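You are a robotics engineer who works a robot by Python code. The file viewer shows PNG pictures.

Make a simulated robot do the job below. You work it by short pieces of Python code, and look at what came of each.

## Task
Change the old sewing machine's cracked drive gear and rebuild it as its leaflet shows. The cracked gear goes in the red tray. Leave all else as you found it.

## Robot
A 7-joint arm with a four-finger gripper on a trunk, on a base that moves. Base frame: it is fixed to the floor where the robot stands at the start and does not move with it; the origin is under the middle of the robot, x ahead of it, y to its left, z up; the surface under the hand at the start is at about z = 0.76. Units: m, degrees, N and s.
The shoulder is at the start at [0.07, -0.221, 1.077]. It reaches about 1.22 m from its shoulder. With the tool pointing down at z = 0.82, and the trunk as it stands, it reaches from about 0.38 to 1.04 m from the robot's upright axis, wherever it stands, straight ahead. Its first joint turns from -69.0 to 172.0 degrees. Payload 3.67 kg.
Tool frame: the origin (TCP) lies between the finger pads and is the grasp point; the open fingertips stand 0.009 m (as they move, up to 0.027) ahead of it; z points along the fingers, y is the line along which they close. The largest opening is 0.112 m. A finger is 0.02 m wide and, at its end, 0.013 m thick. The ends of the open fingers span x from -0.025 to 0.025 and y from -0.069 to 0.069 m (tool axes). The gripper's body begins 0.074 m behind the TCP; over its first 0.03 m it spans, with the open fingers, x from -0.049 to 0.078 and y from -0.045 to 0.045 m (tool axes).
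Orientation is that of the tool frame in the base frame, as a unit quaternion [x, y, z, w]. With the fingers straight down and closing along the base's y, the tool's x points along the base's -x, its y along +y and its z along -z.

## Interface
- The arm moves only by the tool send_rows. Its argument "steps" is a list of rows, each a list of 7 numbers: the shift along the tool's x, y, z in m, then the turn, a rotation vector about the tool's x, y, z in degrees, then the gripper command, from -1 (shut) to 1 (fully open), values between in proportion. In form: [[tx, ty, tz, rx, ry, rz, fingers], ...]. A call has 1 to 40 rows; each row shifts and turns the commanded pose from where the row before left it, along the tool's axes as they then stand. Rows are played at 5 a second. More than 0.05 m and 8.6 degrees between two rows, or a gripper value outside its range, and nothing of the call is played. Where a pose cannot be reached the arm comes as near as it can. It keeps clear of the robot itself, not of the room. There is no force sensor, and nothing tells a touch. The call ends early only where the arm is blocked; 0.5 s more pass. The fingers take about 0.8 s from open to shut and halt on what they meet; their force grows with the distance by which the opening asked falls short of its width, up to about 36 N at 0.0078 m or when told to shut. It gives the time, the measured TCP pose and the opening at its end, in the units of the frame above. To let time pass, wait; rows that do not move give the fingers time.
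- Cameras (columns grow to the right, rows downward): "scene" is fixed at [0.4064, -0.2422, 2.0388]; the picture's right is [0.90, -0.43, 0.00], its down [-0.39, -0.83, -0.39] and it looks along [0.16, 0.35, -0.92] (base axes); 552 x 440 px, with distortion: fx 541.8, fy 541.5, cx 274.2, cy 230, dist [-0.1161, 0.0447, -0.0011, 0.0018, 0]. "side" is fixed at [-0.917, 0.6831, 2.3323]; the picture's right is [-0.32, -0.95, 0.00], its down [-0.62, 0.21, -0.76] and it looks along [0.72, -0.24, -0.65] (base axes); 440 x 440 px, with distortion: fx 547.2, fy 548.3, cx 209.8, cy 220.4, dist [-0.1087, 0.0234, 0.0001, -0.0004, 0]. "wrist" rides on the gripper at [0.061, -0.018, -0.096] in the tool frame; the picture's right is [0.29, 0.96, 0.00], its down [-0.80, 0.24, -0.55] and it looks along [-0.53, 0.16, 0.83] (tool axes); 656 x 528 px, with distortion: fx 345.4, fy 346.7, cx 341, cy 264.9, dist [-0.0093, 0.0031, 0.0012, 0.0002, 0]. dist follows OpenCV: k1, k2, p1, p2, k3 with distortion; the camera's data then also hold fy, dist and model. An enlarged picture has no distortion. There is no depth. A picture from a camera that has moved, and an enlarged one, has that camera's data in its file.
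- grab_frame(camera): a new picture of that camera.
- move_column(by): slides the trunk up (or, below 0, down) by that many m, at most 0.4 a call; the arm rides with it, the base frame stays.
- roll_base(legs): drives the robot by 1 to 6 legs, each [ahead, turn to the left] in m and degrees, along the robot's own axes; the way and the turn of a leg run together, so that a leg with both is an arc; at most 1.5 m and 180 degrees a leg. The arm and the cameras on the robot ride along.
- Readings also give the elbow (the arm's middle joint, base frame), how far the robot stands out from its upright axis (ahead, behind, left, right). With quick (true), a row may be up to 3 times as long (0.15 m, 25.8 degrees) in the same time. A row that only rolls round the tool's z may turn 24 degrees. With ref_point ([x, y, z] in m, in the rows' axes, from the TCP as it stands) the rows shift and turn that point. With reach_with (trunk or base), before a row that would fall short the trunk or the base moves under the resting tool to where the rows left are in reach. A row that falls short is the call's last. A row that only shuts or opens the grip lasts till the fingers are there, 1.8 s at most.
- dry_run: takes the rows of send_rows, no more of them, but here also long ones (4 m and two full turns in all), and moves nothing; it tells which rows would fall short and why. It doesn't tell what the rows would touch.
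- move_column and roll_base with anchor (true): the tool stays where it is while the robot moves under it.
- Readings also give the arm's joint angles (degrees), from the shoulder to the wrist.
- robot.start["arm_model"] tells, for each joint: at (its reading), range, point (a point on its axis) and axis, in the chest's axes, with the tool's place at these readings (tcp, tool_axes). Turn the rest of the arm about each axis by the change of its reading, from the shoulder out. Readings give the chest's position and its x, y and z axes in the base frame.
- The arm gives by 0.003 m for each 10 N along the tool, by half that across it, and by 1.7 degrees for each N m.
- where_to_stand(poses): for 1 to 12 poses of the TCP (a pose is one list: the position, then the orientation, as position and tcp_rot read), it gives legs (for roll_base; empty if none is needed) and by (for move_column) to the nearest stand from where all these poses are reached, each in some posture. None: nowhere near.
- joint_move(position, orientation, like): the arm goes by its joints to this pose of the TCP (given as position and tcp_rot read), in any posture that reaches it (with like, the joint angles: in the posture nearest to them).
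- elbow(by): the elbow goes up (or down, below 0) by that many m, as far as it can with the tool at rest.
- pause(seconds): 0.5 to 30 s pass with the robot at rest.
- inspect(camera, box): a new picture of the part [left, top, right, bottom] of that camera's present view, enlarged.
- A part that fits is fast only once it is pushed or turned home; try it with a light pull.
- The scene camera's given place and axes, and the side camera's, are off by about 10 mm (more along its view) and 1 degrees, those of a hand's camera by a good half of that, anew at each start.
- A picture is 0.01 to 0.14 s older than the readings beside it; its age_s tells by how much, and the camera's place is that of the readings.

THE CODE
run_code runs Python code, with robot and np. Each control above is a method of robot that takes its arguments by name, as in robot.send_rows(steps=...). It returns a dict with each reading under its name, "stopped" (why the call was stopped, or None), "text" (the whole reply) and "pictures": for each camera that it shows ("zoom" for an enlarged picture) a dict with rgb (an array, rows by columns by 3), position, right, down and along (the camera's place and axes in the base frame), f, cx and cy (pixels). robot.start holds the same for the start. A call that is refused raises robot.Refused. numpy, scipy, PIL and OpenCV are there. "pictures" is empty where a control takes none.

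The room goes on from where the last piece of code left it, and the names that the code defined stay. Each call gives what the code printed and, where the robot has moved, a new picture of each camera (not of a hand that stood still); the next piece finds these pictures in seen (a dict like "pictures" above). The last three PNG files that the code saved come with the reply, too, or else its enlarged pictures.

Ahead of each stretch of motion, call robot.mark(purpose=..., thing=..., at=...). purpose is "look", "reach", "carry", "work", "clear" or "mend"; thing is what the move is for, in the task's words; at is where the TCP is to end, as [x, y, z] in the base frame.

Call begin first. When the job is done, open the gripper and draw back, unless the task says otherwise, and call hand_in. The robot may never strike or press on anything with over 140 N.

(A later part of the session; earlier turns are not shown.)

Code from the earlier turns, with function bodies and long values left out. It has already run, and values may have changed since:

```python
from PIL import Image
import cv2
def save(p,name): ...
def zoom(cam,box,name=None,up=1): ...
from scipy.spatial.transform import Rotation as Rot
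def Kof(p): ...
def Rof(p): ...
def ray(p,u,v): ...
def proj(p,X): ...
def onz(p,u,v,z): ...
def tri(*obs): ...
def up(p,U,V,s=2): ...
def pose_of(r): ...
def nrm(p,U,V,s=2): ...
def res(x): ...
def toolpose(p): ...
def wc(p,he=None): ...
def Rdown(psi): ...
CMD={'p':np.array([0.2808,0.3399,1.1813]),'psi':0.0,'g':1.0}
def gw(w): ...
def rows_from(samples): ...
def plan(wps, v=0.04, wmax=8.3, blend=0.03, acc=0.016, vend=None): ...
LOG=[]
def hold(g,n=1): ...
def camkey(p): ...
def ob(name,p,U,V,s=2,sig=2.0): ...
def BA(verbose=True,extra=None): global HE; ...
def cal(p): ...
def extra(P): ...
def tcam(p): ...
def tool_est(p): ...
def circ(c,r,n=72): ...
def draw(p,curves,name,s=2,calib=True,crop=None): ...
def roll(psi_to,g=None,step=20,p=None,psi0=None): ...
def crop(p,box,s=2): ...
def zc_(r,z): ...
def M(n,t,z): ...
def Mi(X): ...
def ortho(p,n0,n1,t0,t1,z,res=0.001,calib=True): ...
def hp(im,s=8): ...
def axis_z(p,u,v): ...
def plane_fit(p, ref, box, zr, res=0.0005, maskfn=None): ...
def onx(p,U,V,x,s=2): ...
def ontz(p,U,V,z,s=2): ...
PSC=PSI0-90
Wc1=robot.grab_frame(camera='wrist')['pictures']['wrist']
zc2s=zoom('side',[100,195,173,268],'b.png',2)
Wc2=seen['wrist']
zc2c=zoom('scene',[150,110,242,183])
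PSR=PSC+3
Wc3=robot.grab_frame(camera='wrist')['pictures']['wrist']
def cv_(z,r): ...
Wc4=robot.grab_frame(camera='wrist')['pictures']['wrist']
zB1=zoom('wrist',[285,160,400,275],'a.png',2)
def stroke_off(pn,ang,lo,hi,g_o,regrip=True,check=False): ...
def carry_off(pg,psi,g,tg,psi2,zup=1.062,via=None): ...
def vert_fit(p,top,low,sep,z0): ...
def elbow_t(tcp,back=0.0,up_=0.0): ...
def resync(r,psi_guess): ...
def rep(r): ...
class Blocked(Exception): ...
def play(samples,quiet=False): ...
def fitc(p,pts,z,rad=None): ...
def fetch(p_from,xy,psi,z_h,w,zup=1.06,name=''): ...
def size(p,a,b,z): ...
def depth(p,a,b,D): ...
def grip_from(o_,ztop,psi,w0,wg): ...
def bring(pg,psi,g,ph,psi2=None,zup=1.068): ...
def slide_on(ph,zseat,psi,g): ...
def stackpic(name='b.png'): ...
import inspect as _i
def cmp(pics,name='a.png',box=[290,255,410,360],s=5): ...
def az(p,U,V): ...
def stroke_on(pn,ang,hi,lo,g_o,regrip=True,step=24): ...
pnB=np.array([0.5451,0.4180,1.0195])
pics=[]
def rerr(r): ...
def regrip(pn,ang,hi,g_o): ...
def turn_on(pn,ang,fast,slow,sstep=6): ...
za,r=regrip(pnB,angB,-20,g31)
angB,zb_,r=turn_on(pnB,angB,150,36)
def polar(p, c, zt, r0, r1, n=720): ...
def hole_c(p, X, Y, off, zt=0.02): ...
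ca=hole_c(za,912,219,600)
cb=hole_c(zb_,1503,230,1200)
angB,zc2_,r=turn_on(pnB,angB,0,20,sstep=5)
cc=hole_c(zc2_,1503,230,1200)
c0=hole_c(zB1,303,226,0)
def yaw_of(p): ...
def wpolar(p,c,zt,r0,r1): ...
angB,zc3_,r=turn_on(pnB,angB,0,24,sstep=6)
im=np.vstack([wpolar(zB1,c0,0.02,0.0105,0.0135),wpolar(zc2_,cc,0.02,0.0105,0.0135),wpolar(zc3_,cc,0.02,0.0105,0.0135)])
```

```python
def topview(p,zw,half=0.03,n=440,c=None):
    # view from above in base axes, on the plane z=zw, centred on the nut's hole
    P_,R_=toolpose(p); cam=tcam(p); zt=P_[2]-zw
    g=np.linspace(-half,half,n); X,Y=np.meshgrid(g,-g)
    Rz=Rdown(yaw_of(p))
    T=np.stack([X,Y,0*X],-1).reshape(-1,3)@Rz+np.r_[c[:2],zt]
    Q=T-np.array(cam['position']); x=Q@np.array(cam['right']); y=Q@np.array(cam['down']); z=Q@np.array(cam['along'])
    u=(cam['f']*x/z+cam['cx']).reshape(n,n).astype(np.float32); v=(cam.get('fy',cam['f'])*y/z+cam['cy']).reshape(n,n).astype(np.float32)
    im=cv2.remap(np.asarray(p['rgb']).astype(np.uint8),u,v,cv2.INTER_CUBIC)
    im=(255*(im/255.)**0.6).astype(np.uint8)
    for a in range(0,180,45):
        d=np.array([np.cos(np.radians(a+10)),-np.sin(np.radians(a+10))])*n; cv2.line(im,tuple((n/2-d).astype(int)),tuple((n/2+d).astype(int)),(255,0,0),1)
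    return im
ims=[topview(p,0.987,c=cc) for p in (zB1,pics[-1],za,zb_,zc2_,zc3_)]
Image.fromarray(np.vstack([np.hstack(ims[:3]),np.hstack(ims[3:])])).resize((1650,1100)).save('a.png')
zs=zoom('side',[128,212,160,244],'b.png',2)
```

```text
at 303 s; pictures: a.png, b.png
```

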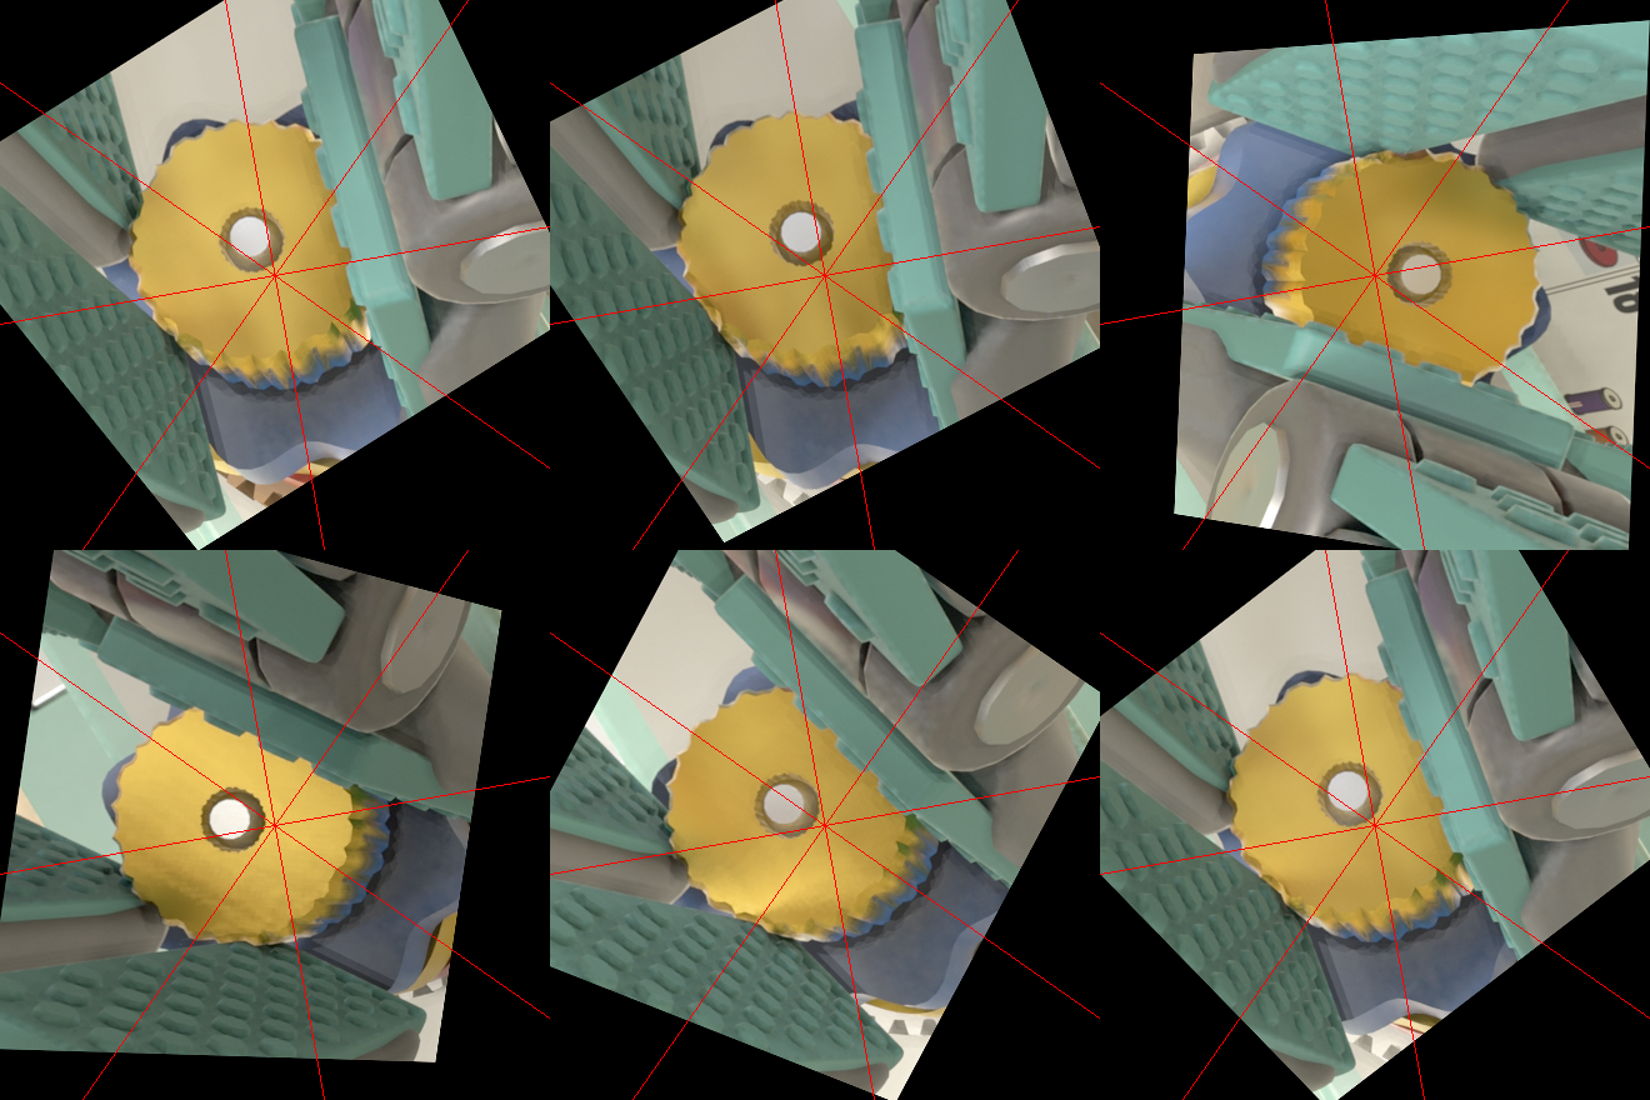

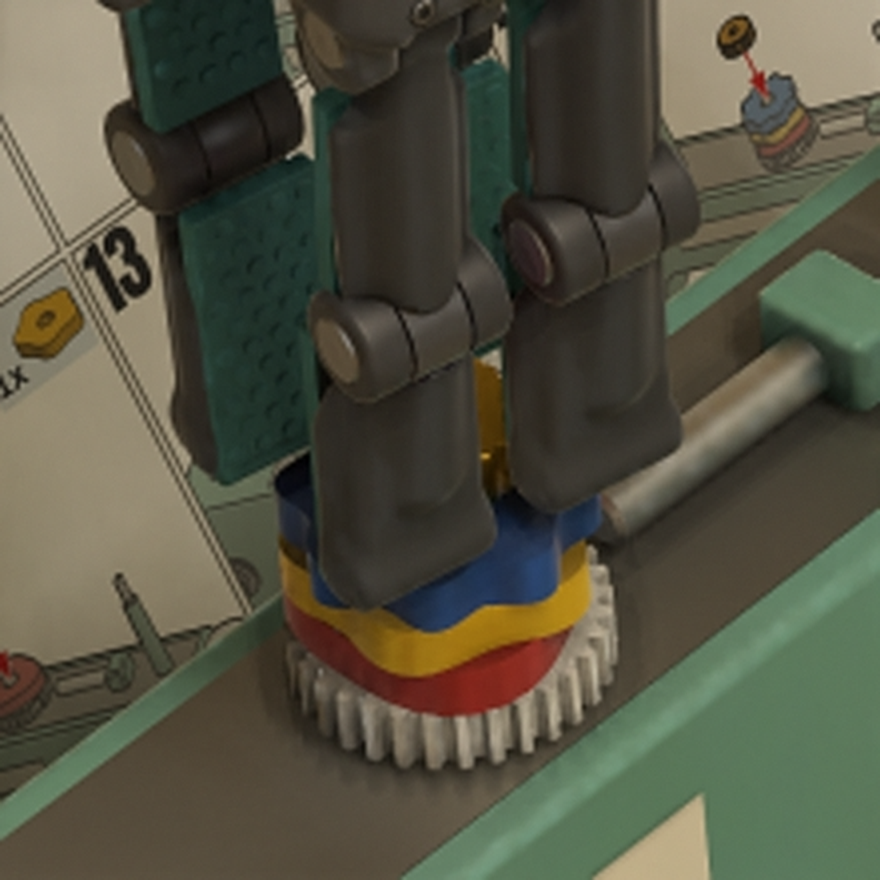

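```python
Image.fromarray(np.hstack([crop(Wc2,[0,0,656,528],1.5),crop(Wc4,[0,0,656,528],1.5)])).save('a.png')
for W_ in (Wc1,Wc2,Wc3,Wc4):
    P_,R_=toolpose(W_); print(np.round(P_,4),round(yaw_of(W_),2))
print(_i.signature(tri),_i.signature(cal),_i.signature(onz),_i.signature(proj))
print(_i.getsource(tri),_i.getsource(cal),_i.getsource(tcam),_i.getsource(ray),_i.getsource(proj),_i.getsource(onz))
sc=cal(seen['scene']); sd=cal(seen['side'])
for L in LOG:
    if 85<L[0]<126: print(L[0],np.round(L[1],4),round(L[2],1),L[3]['position'],L[3]['gripper_width'])
```

```text
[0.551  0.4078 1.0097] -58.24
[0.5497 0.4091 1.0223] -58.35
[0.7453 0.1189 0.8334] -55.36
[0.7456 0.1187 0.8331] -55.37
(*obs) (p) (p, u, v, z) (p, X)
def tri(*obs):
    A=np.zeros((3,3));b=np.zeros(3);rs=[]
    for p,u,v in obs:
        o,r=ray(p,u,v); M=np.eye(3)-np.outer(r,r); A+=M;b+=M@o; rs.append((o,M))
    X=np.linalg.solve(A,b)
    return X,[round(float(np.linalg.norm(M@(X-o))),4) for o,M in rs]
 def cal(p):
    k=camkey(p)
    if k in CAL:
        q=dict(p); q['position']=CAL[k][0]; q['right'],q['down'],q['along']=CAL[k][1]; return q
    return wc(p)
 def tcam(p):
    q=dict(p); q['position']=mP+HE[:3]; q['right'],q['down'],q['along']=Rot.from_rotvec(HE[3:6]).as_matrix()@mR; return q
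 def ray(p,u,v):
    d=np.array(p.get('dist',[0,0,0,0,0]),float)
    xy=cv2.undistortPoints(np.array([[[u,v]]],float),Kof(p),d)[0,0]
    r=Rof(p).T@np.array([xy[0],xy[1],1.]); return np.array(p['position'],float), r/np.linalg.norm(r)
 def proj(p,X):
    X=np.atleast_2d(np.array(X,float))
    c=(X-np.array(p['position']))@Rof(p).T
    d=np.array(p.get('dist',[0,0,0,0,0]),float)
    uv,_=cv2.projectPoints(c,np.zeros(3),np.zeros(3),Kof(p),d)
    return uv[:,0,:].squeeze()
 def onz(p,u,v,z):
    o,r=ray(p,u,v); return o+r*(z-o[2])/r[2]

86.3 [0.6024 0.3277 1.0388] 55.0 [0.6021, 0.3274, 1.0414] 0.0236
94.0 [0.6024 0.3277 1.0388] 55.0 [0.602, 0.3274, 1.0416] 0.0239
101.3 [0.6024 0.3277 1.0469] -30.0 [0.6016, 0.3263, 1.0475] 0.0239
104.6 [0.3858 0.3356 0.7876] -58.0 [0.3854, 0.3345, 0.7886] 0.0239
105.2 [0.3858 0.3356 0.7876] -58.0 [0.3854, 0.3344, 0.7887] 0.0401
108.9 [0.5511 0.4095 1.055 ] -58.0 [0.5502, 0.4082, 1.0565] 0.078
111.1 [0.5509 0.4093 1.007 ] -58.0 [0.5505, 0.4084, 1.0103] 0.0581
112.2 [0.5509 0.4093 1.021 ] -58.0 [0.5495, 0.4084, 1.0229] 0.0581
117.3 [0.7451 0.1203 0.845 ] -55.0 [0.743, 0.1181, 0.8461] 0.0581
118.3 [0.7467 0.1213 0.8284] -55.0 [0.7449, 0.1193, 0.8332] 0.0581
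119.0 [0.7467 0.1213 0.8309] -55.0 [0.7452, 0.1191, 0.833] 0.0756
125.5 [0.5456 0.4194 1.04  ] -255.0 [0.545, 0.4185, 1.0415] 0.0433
at 303 s; pictures: a.png
```

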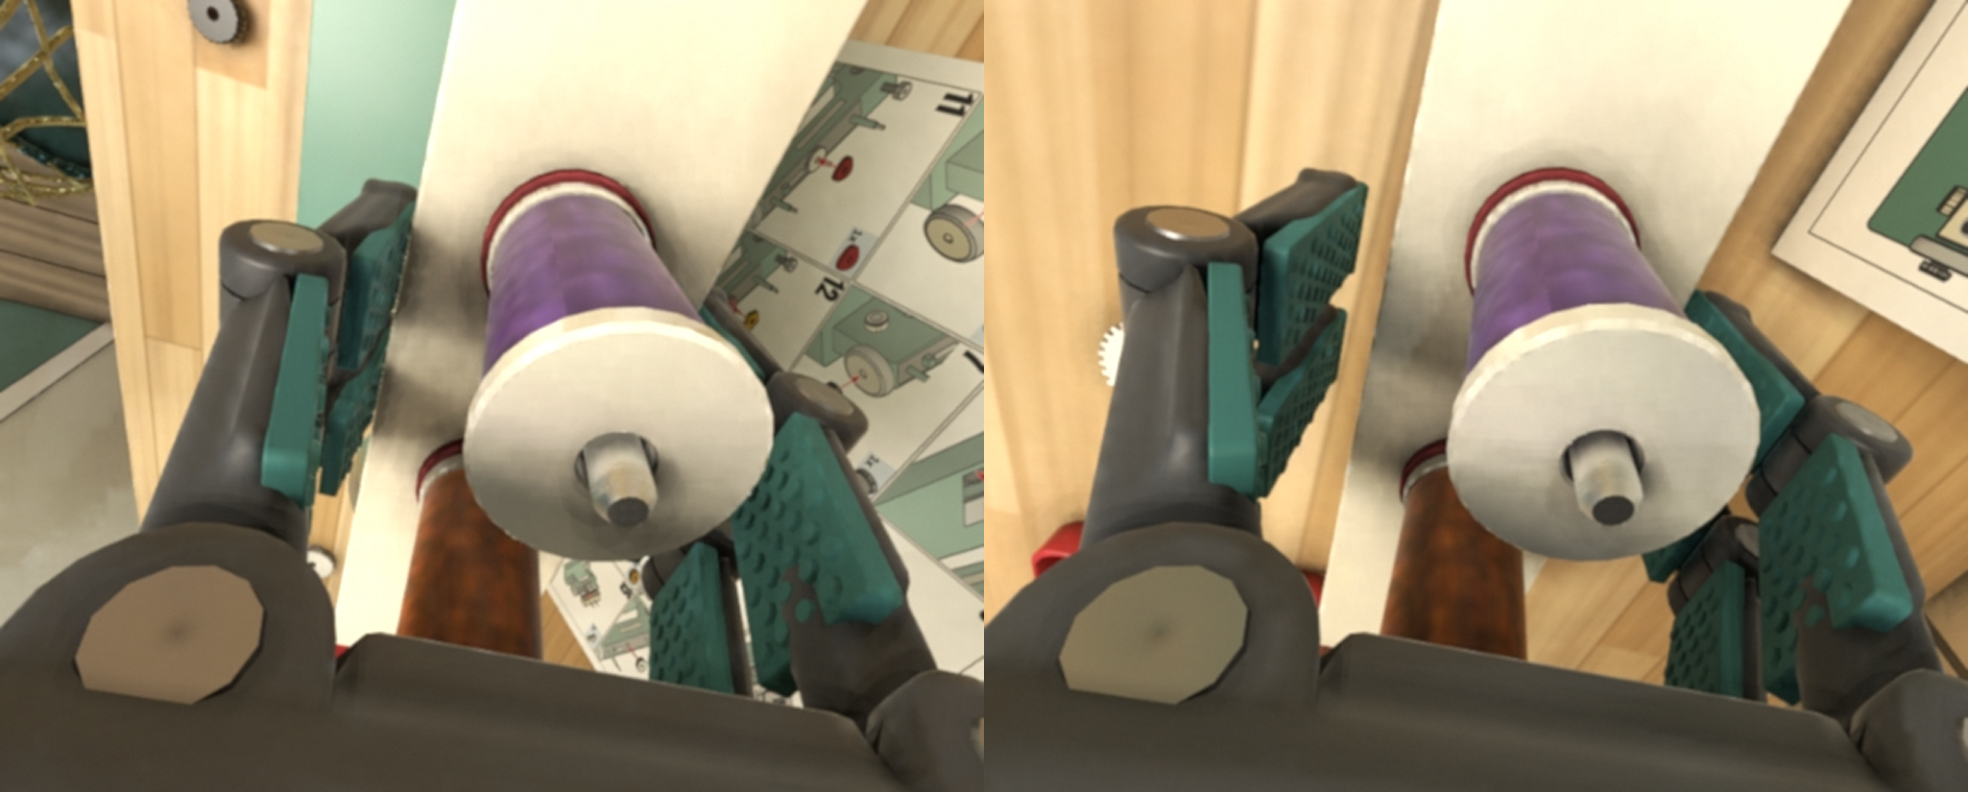

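```python
robot.mark(purpose='clear',thing='brass nut',at=[0.5451,0.418,1.07])
play([np.r_[CMD['p'],CMD['psi'],gw(0.036)]],quiet=True)
robot.mark(purpose='reach',thing='cover',at=[0.7455,0.1195,0.833])
p0=CMD['p'].copy()
sm=plan([(p0[0],p0[1],1.085,-235,gw(0.045)),(0.735,0.135,1.075,-85,gw(0.078)),(0.7460,0.1200,0.97,PSR,gw(0.078)),(0.7460,0.1200,0.866,PSR,gw(0.078))],blend=[0.03,0.06,0.04],acc=0.012,vend=0.008)
print(len(sm)); d=robot.dry_run(steps=rows_from(sm)[:40]); print(d['text'])
assert 'every row' in d['text']
r=play(sm)
Wd1=robot.grab_frame(camera='wrist')['pictures']['wrist']
Image.fromarray(crop(Wd1,[0,0,656,528],2)).save('a.png')
a,b=stackpic('b.png')
```

```text
30
every row is in reach
t 310.4 pos [0.7473 0.1214 0.867 ] err mm [1.3 1.4 1. ] psi -55.0 roterr [ 0.05 -0.15 -0.04] w 0.0778 q [97.7, 8.3, 78.6, 66.6, 101.0, 83.5, -68.0] elbow t 0.462
at 310 s; pictures: scene, wrist, side, a.png, b.png
```

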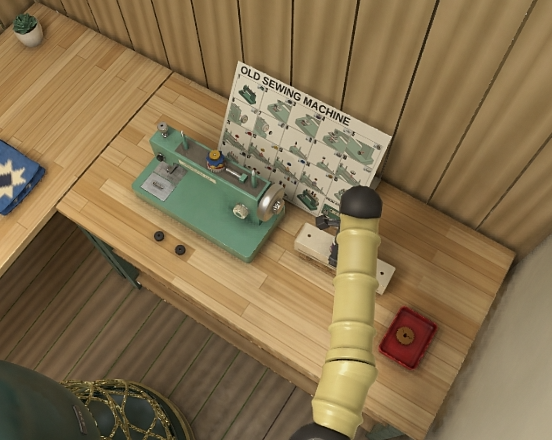

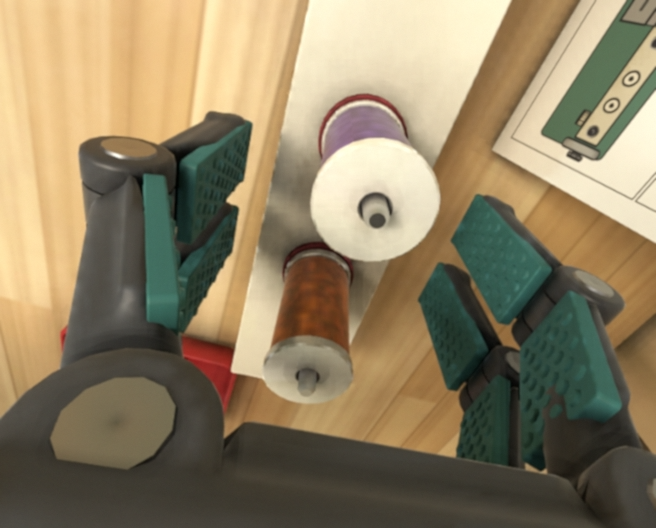

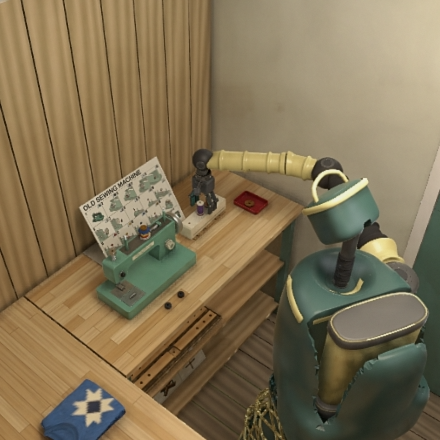

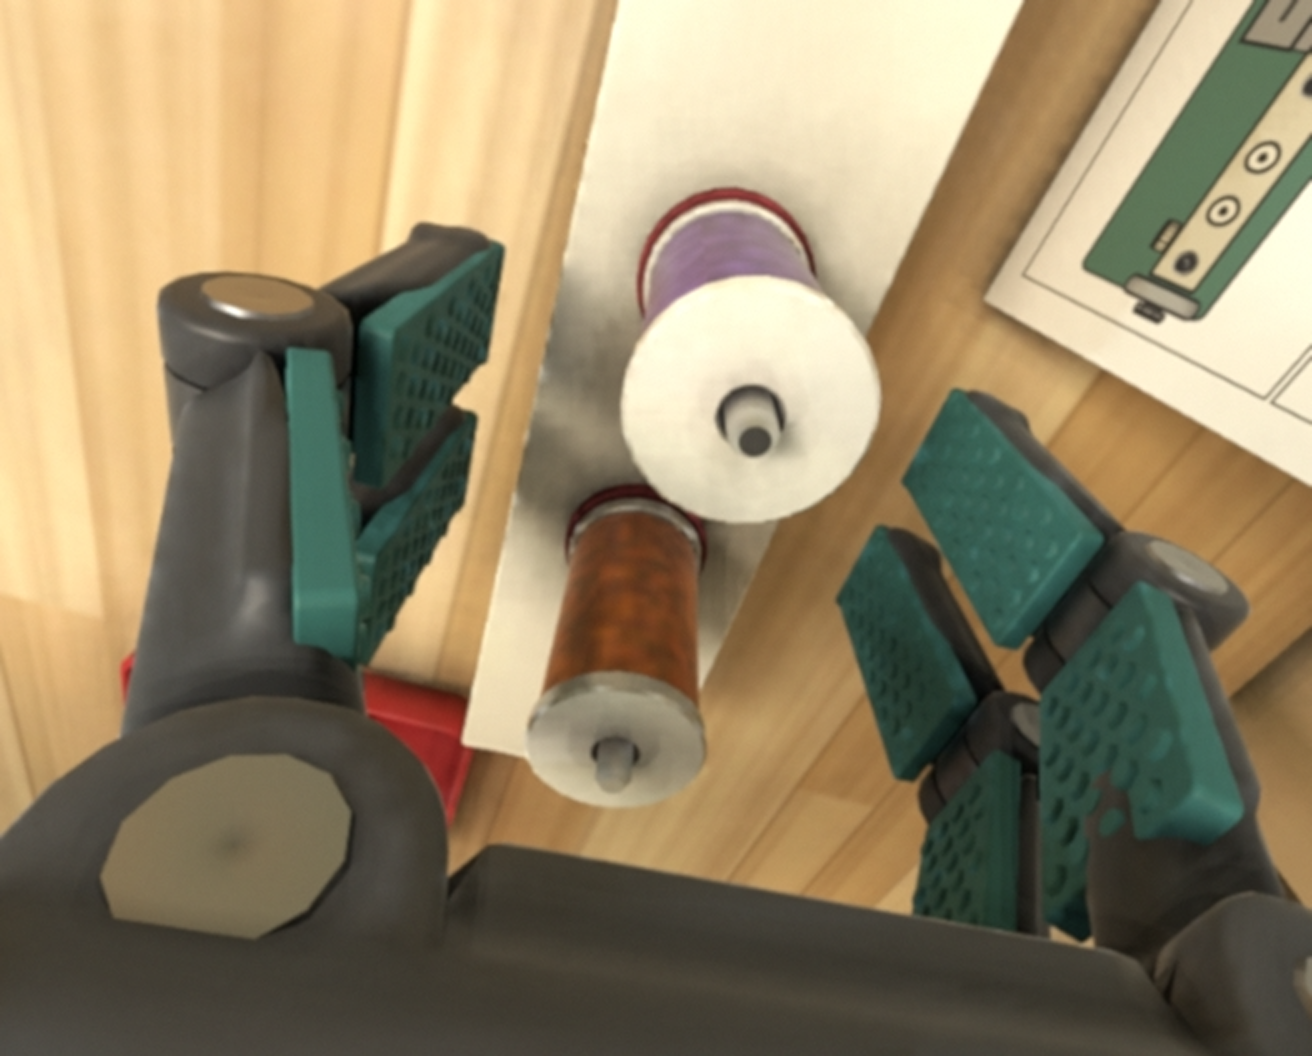

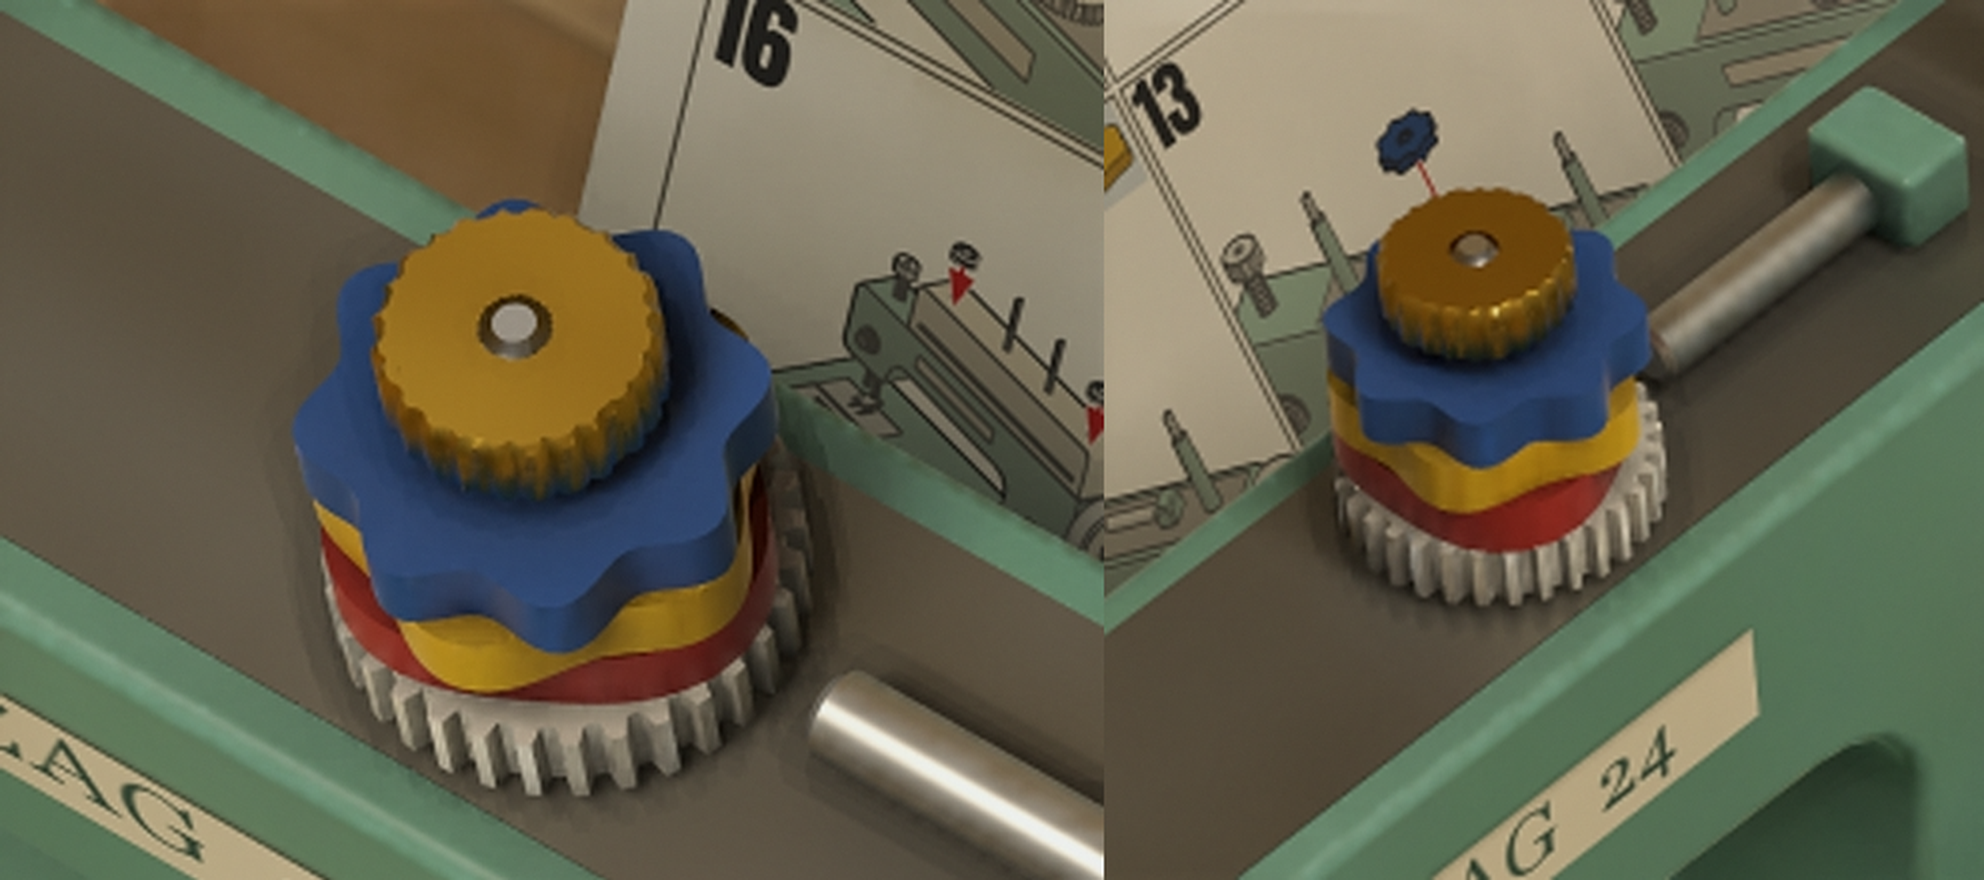

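```python
def on_y0(p,U,V,s):
    o,d=ray(tcam(p),(U+.5)/s-.5,(V+.5)/s-.5); return o+d*(0-o[1])/d[1]
pin0=on_y0(Wc4,628,509,1.5); print('pin ref',pin0,on_y0(Wc2,628,511,1.5))
dz=(r['position'][2]+toolpose(Wd1)[0][2])/2-0.8332; print(dz)
pin1=ontz(Wd1,755,440,pin0[2]+dz); print(pin1,pin1-pin0)
pin1o=ontz(Wd1,614,784,pin0[2]+dz); print('orange',pin1o, np.degrees(np.arctan2(*(pin1-pin1o)[[1,0]])))
# cover edges (top face z_tool=dz)
for name,p,s,z_,e1,e2 in (('now',Wd1,2,dz,[(617,0),(464,744)],[(1024,0),(700,690)]),('ref',Wc4,1.5,0.0,[(456,0),(337,620)],[(808,0),(716,290)])):
    for e in (e1,e2):
        A,B=[ontz(p,*q,z_,s) for q in e]; print(name,np.round(A,4),np.round(B,4),round(np.degrees(np.arctan2(*(A-B)[[1,0]])),2))
# felt far edge
print(ontz(Wd1,730,188,dz),ontz(Wc4,570,167,0,1.5))
```

```text
pin ref [ 0.0271  0.     -0.0603] [ 0.027   0.     -0.0604]
0.03391652689999958
[ 0.0263 -0.0024 -0.0263] [-0.0008 -0.0024  0.0339]
orange [-0.0343 -0.0025 -0.0263] 0.07935516188389832
now [ 0.0599 -0.0312  0.0339] [-0.1124 -0.0314  0.0339] 0.09
now [0.0775 0.0253 0.0339] [-0.0722  0.0246  0.0339] 0.26
ref [ 0.0584 -0.0288  0.    ] [-0.0969 -0.0276  0.    ] -0.43
ref [0.0732 0.0187 0.    ] [0.0307 0.0282 0.    ] -12.56
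[ 0.0414 -0.0072  0.0339] [ 0.0426 -0.0056  0.    ]
at 310 s; pictures: none, as the robot has not moved
```

```python
pg=CMD['p']+Rdown(PSR)@np.array([-0.0008,-0.0022,0.0339]); print(pg)
sm=list(plan([(pg[0],pg[1],pg[2]+0.018,PSR,gw(0.076)),(*pg,PSR,gw(0.072))],v=0.012,acc=0.007,blend=0.005))+[np.r_[pg,PSR,-1]]
r=play(sm)
Wd2=robot.grab_frame(camera='wrist')['pictures']['wrist']
assert 0.055<r['gripper_width']<0.061
Image.fromarray(np.hstack([crop(Wc3,[0,0,656,528],1.5),crop(Wd2,[0,0,656,528],1.5)])).save('b.png')
robot.mark(purpose='carry',thing='cover',at=[0.550,0.4085,1.010])
ph=np.array([0.5498,0.4082,1.034])
sm=plan([(pg[0],pg[1],1.125,PSR,-1),(ph[0],ph[1],1.125,PSC-0.2,-1),(*ph,PSC-0.2,-1)],blend=[0.05,0.035],acc=0.010,vend=0.005)
d=robot.dry_run(steps=rows_from(sm)[:40]); print(len(sm),d['text']); assert 'every row' in d['text']
r=play(sm)
Wd3=robot.grab_frame(camera='wrist')['pictures']['wrist']
Image.fromarray(np.hstack([crop(Wc2,[0,0,656,528],1.5),crop(Wd3,[0,0,656,528],1.5)])).save('a.png')
zd3s=zoom('side',[100,195,173,268]); zd3c=zoom('scene',[150,110,242,183])
Image.fromarray(np.hstack([crop(zc2s,[0,0,440,440],2),crop(zd3s,[0,0,440,440],2)])).save('c.png')
```

```text
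[0.7447 0.1181 0.8321]
t 312.6 pos [0.7459 0.1192 0.8334] err mm [1.2 1.1 1.3] psi -55.0 roterr [ 0.2  -0.11 -0.04] w 0.0583 q [95.9, 8.5, 77.5, 67.0, 100.0, 81.5, -67.8] elbow t 0.467
24 every row is in reach
t 317.8 pos [0.5502 0.4073 1.0363] err mm [ 0.4 -0.9  2.3] psi -58.2 roterr [ 0.34 -0.32  0.29] w 0.0583 q [109.6, -14.8, 86.0, 62.3, 110.7, 90.6, -45.4] elbow t 0.259
at 318 s; pictures: scene, wrist, side, b.png, a.png, c.png
```

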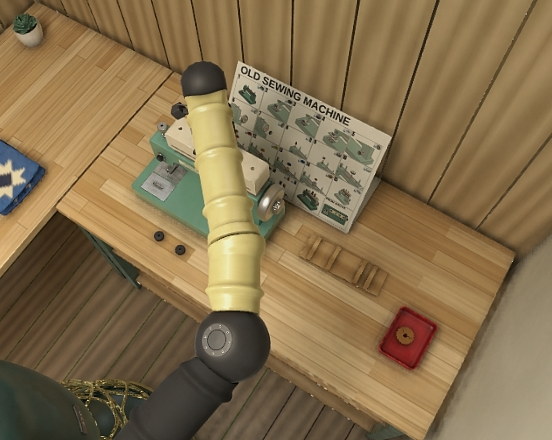

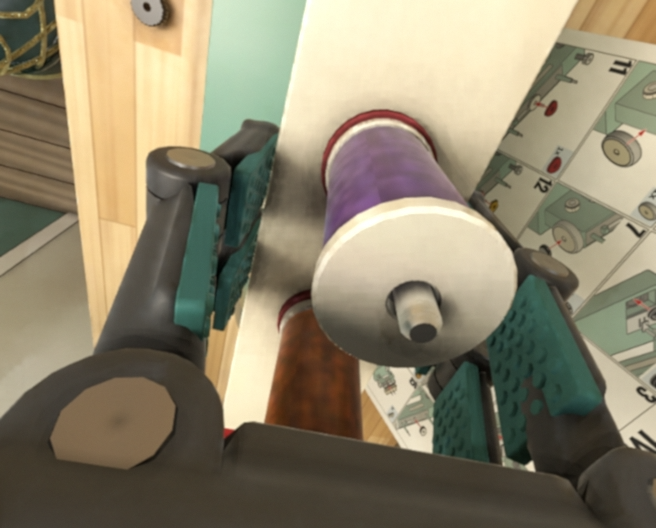

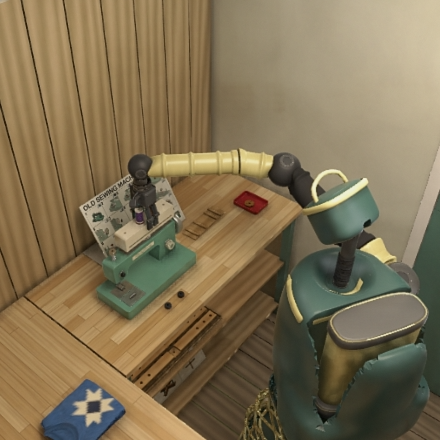

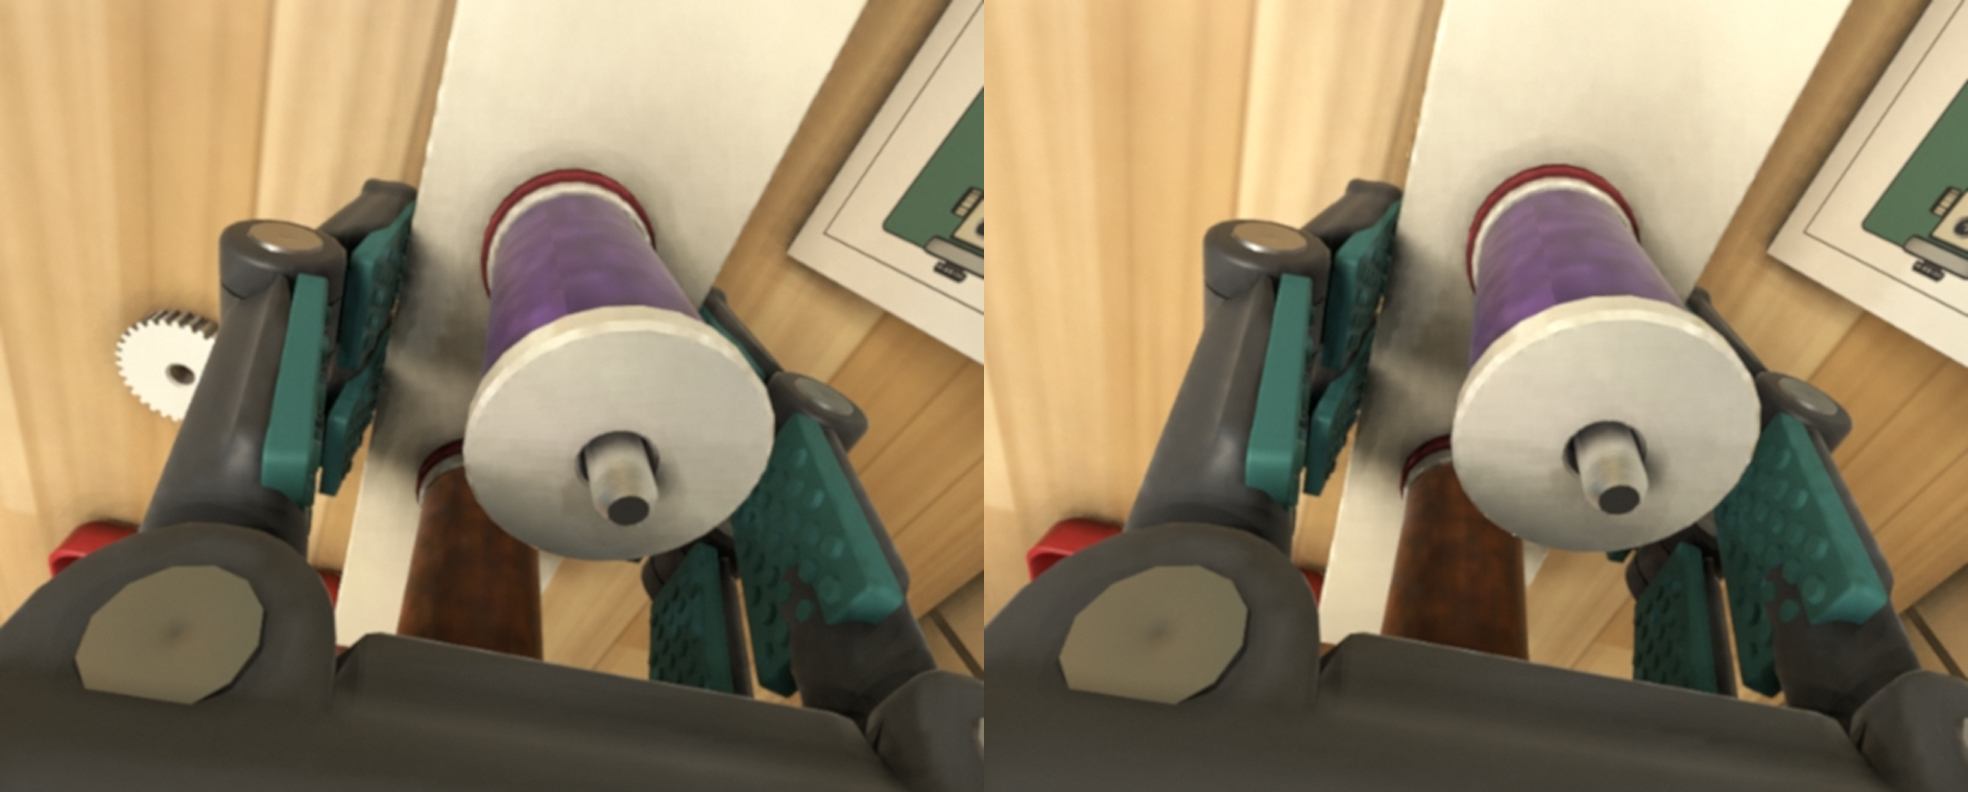

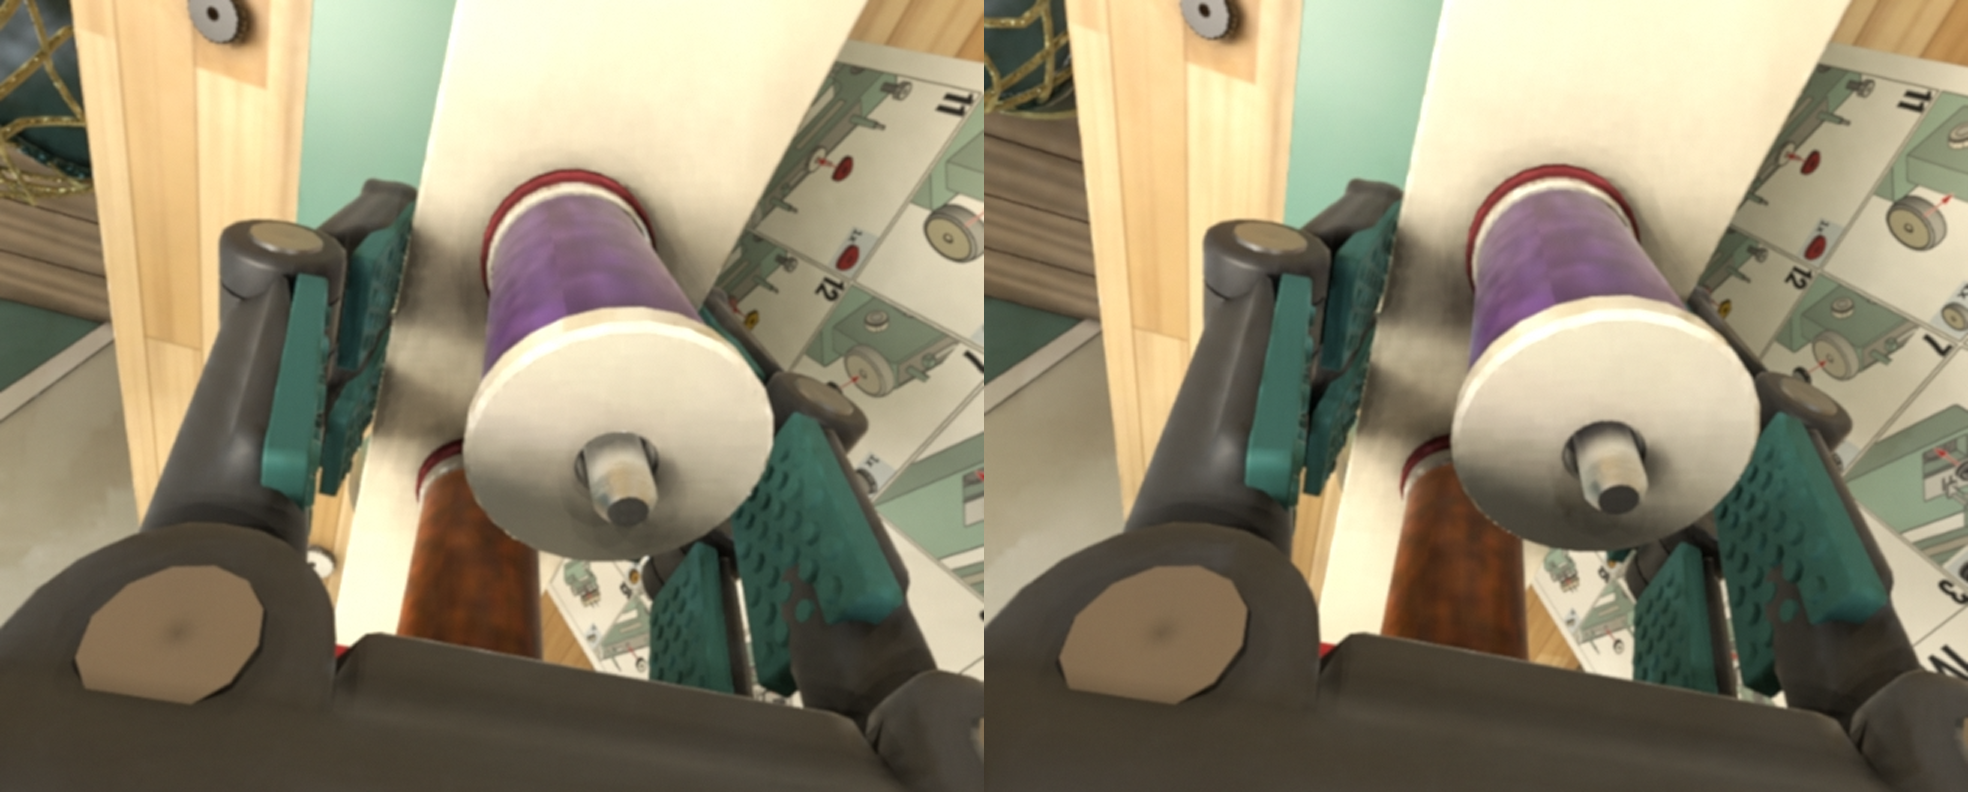

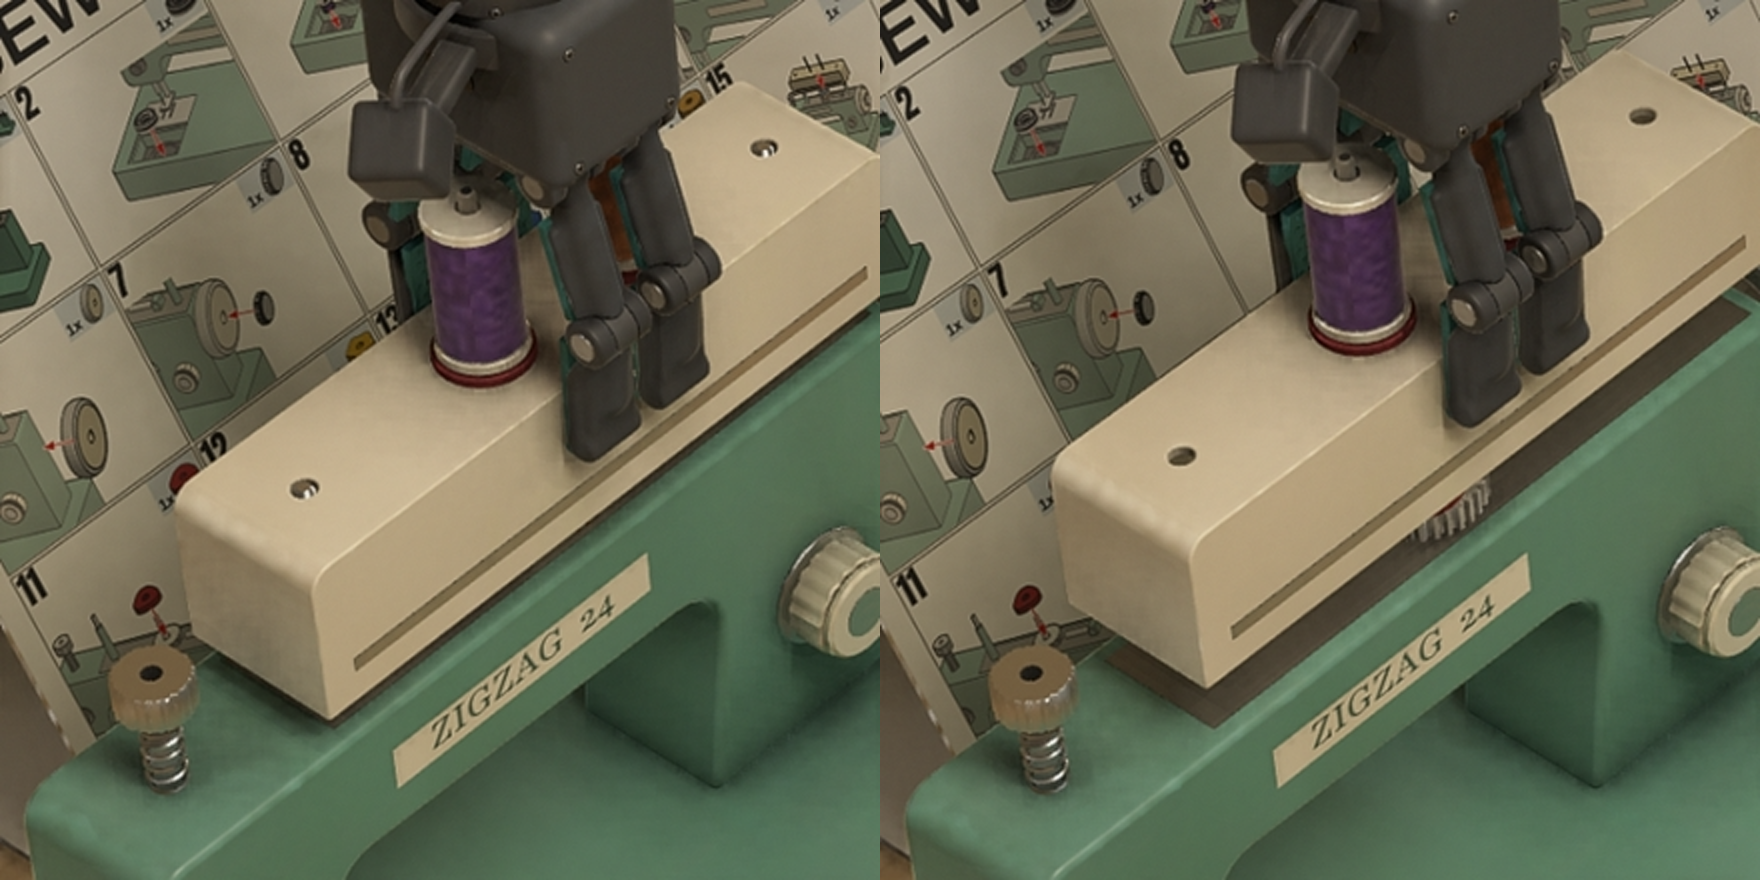

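```python
Image.fromarray(np.hstack([crop(zc2c,[0,0,552,440],1.75),crop(zd3c,[0,0,552,440],1.75)])).save('a.png')
def tile(p,u,v,h=20,s=10):
    u=int(round(u));v=int(round(v)); im=crop(p,[u-h,v-h,u+h,v+h],s).copy(); return im
T=[tile(zc2s,152,244),tile(zd3s,151,228),tile(zc2s,382,74),tile(zd3s,382,58)]
T2=[tile(zc2s,165,355),tile(zd3s,163,340),tile(zc2s,428,134),tile(zd3s,420,121,20)[:, :]]
Image.fromarray(np.vstack([np.hstack(T),np.hstack([tile(zc2s,165,355),tile(zd3s,163,340),tile(zc2s,371,44),tile(zd3s,371,28)])])).save('b.png')
```

```text
at 318 s; pictures: a.png, b.png
```

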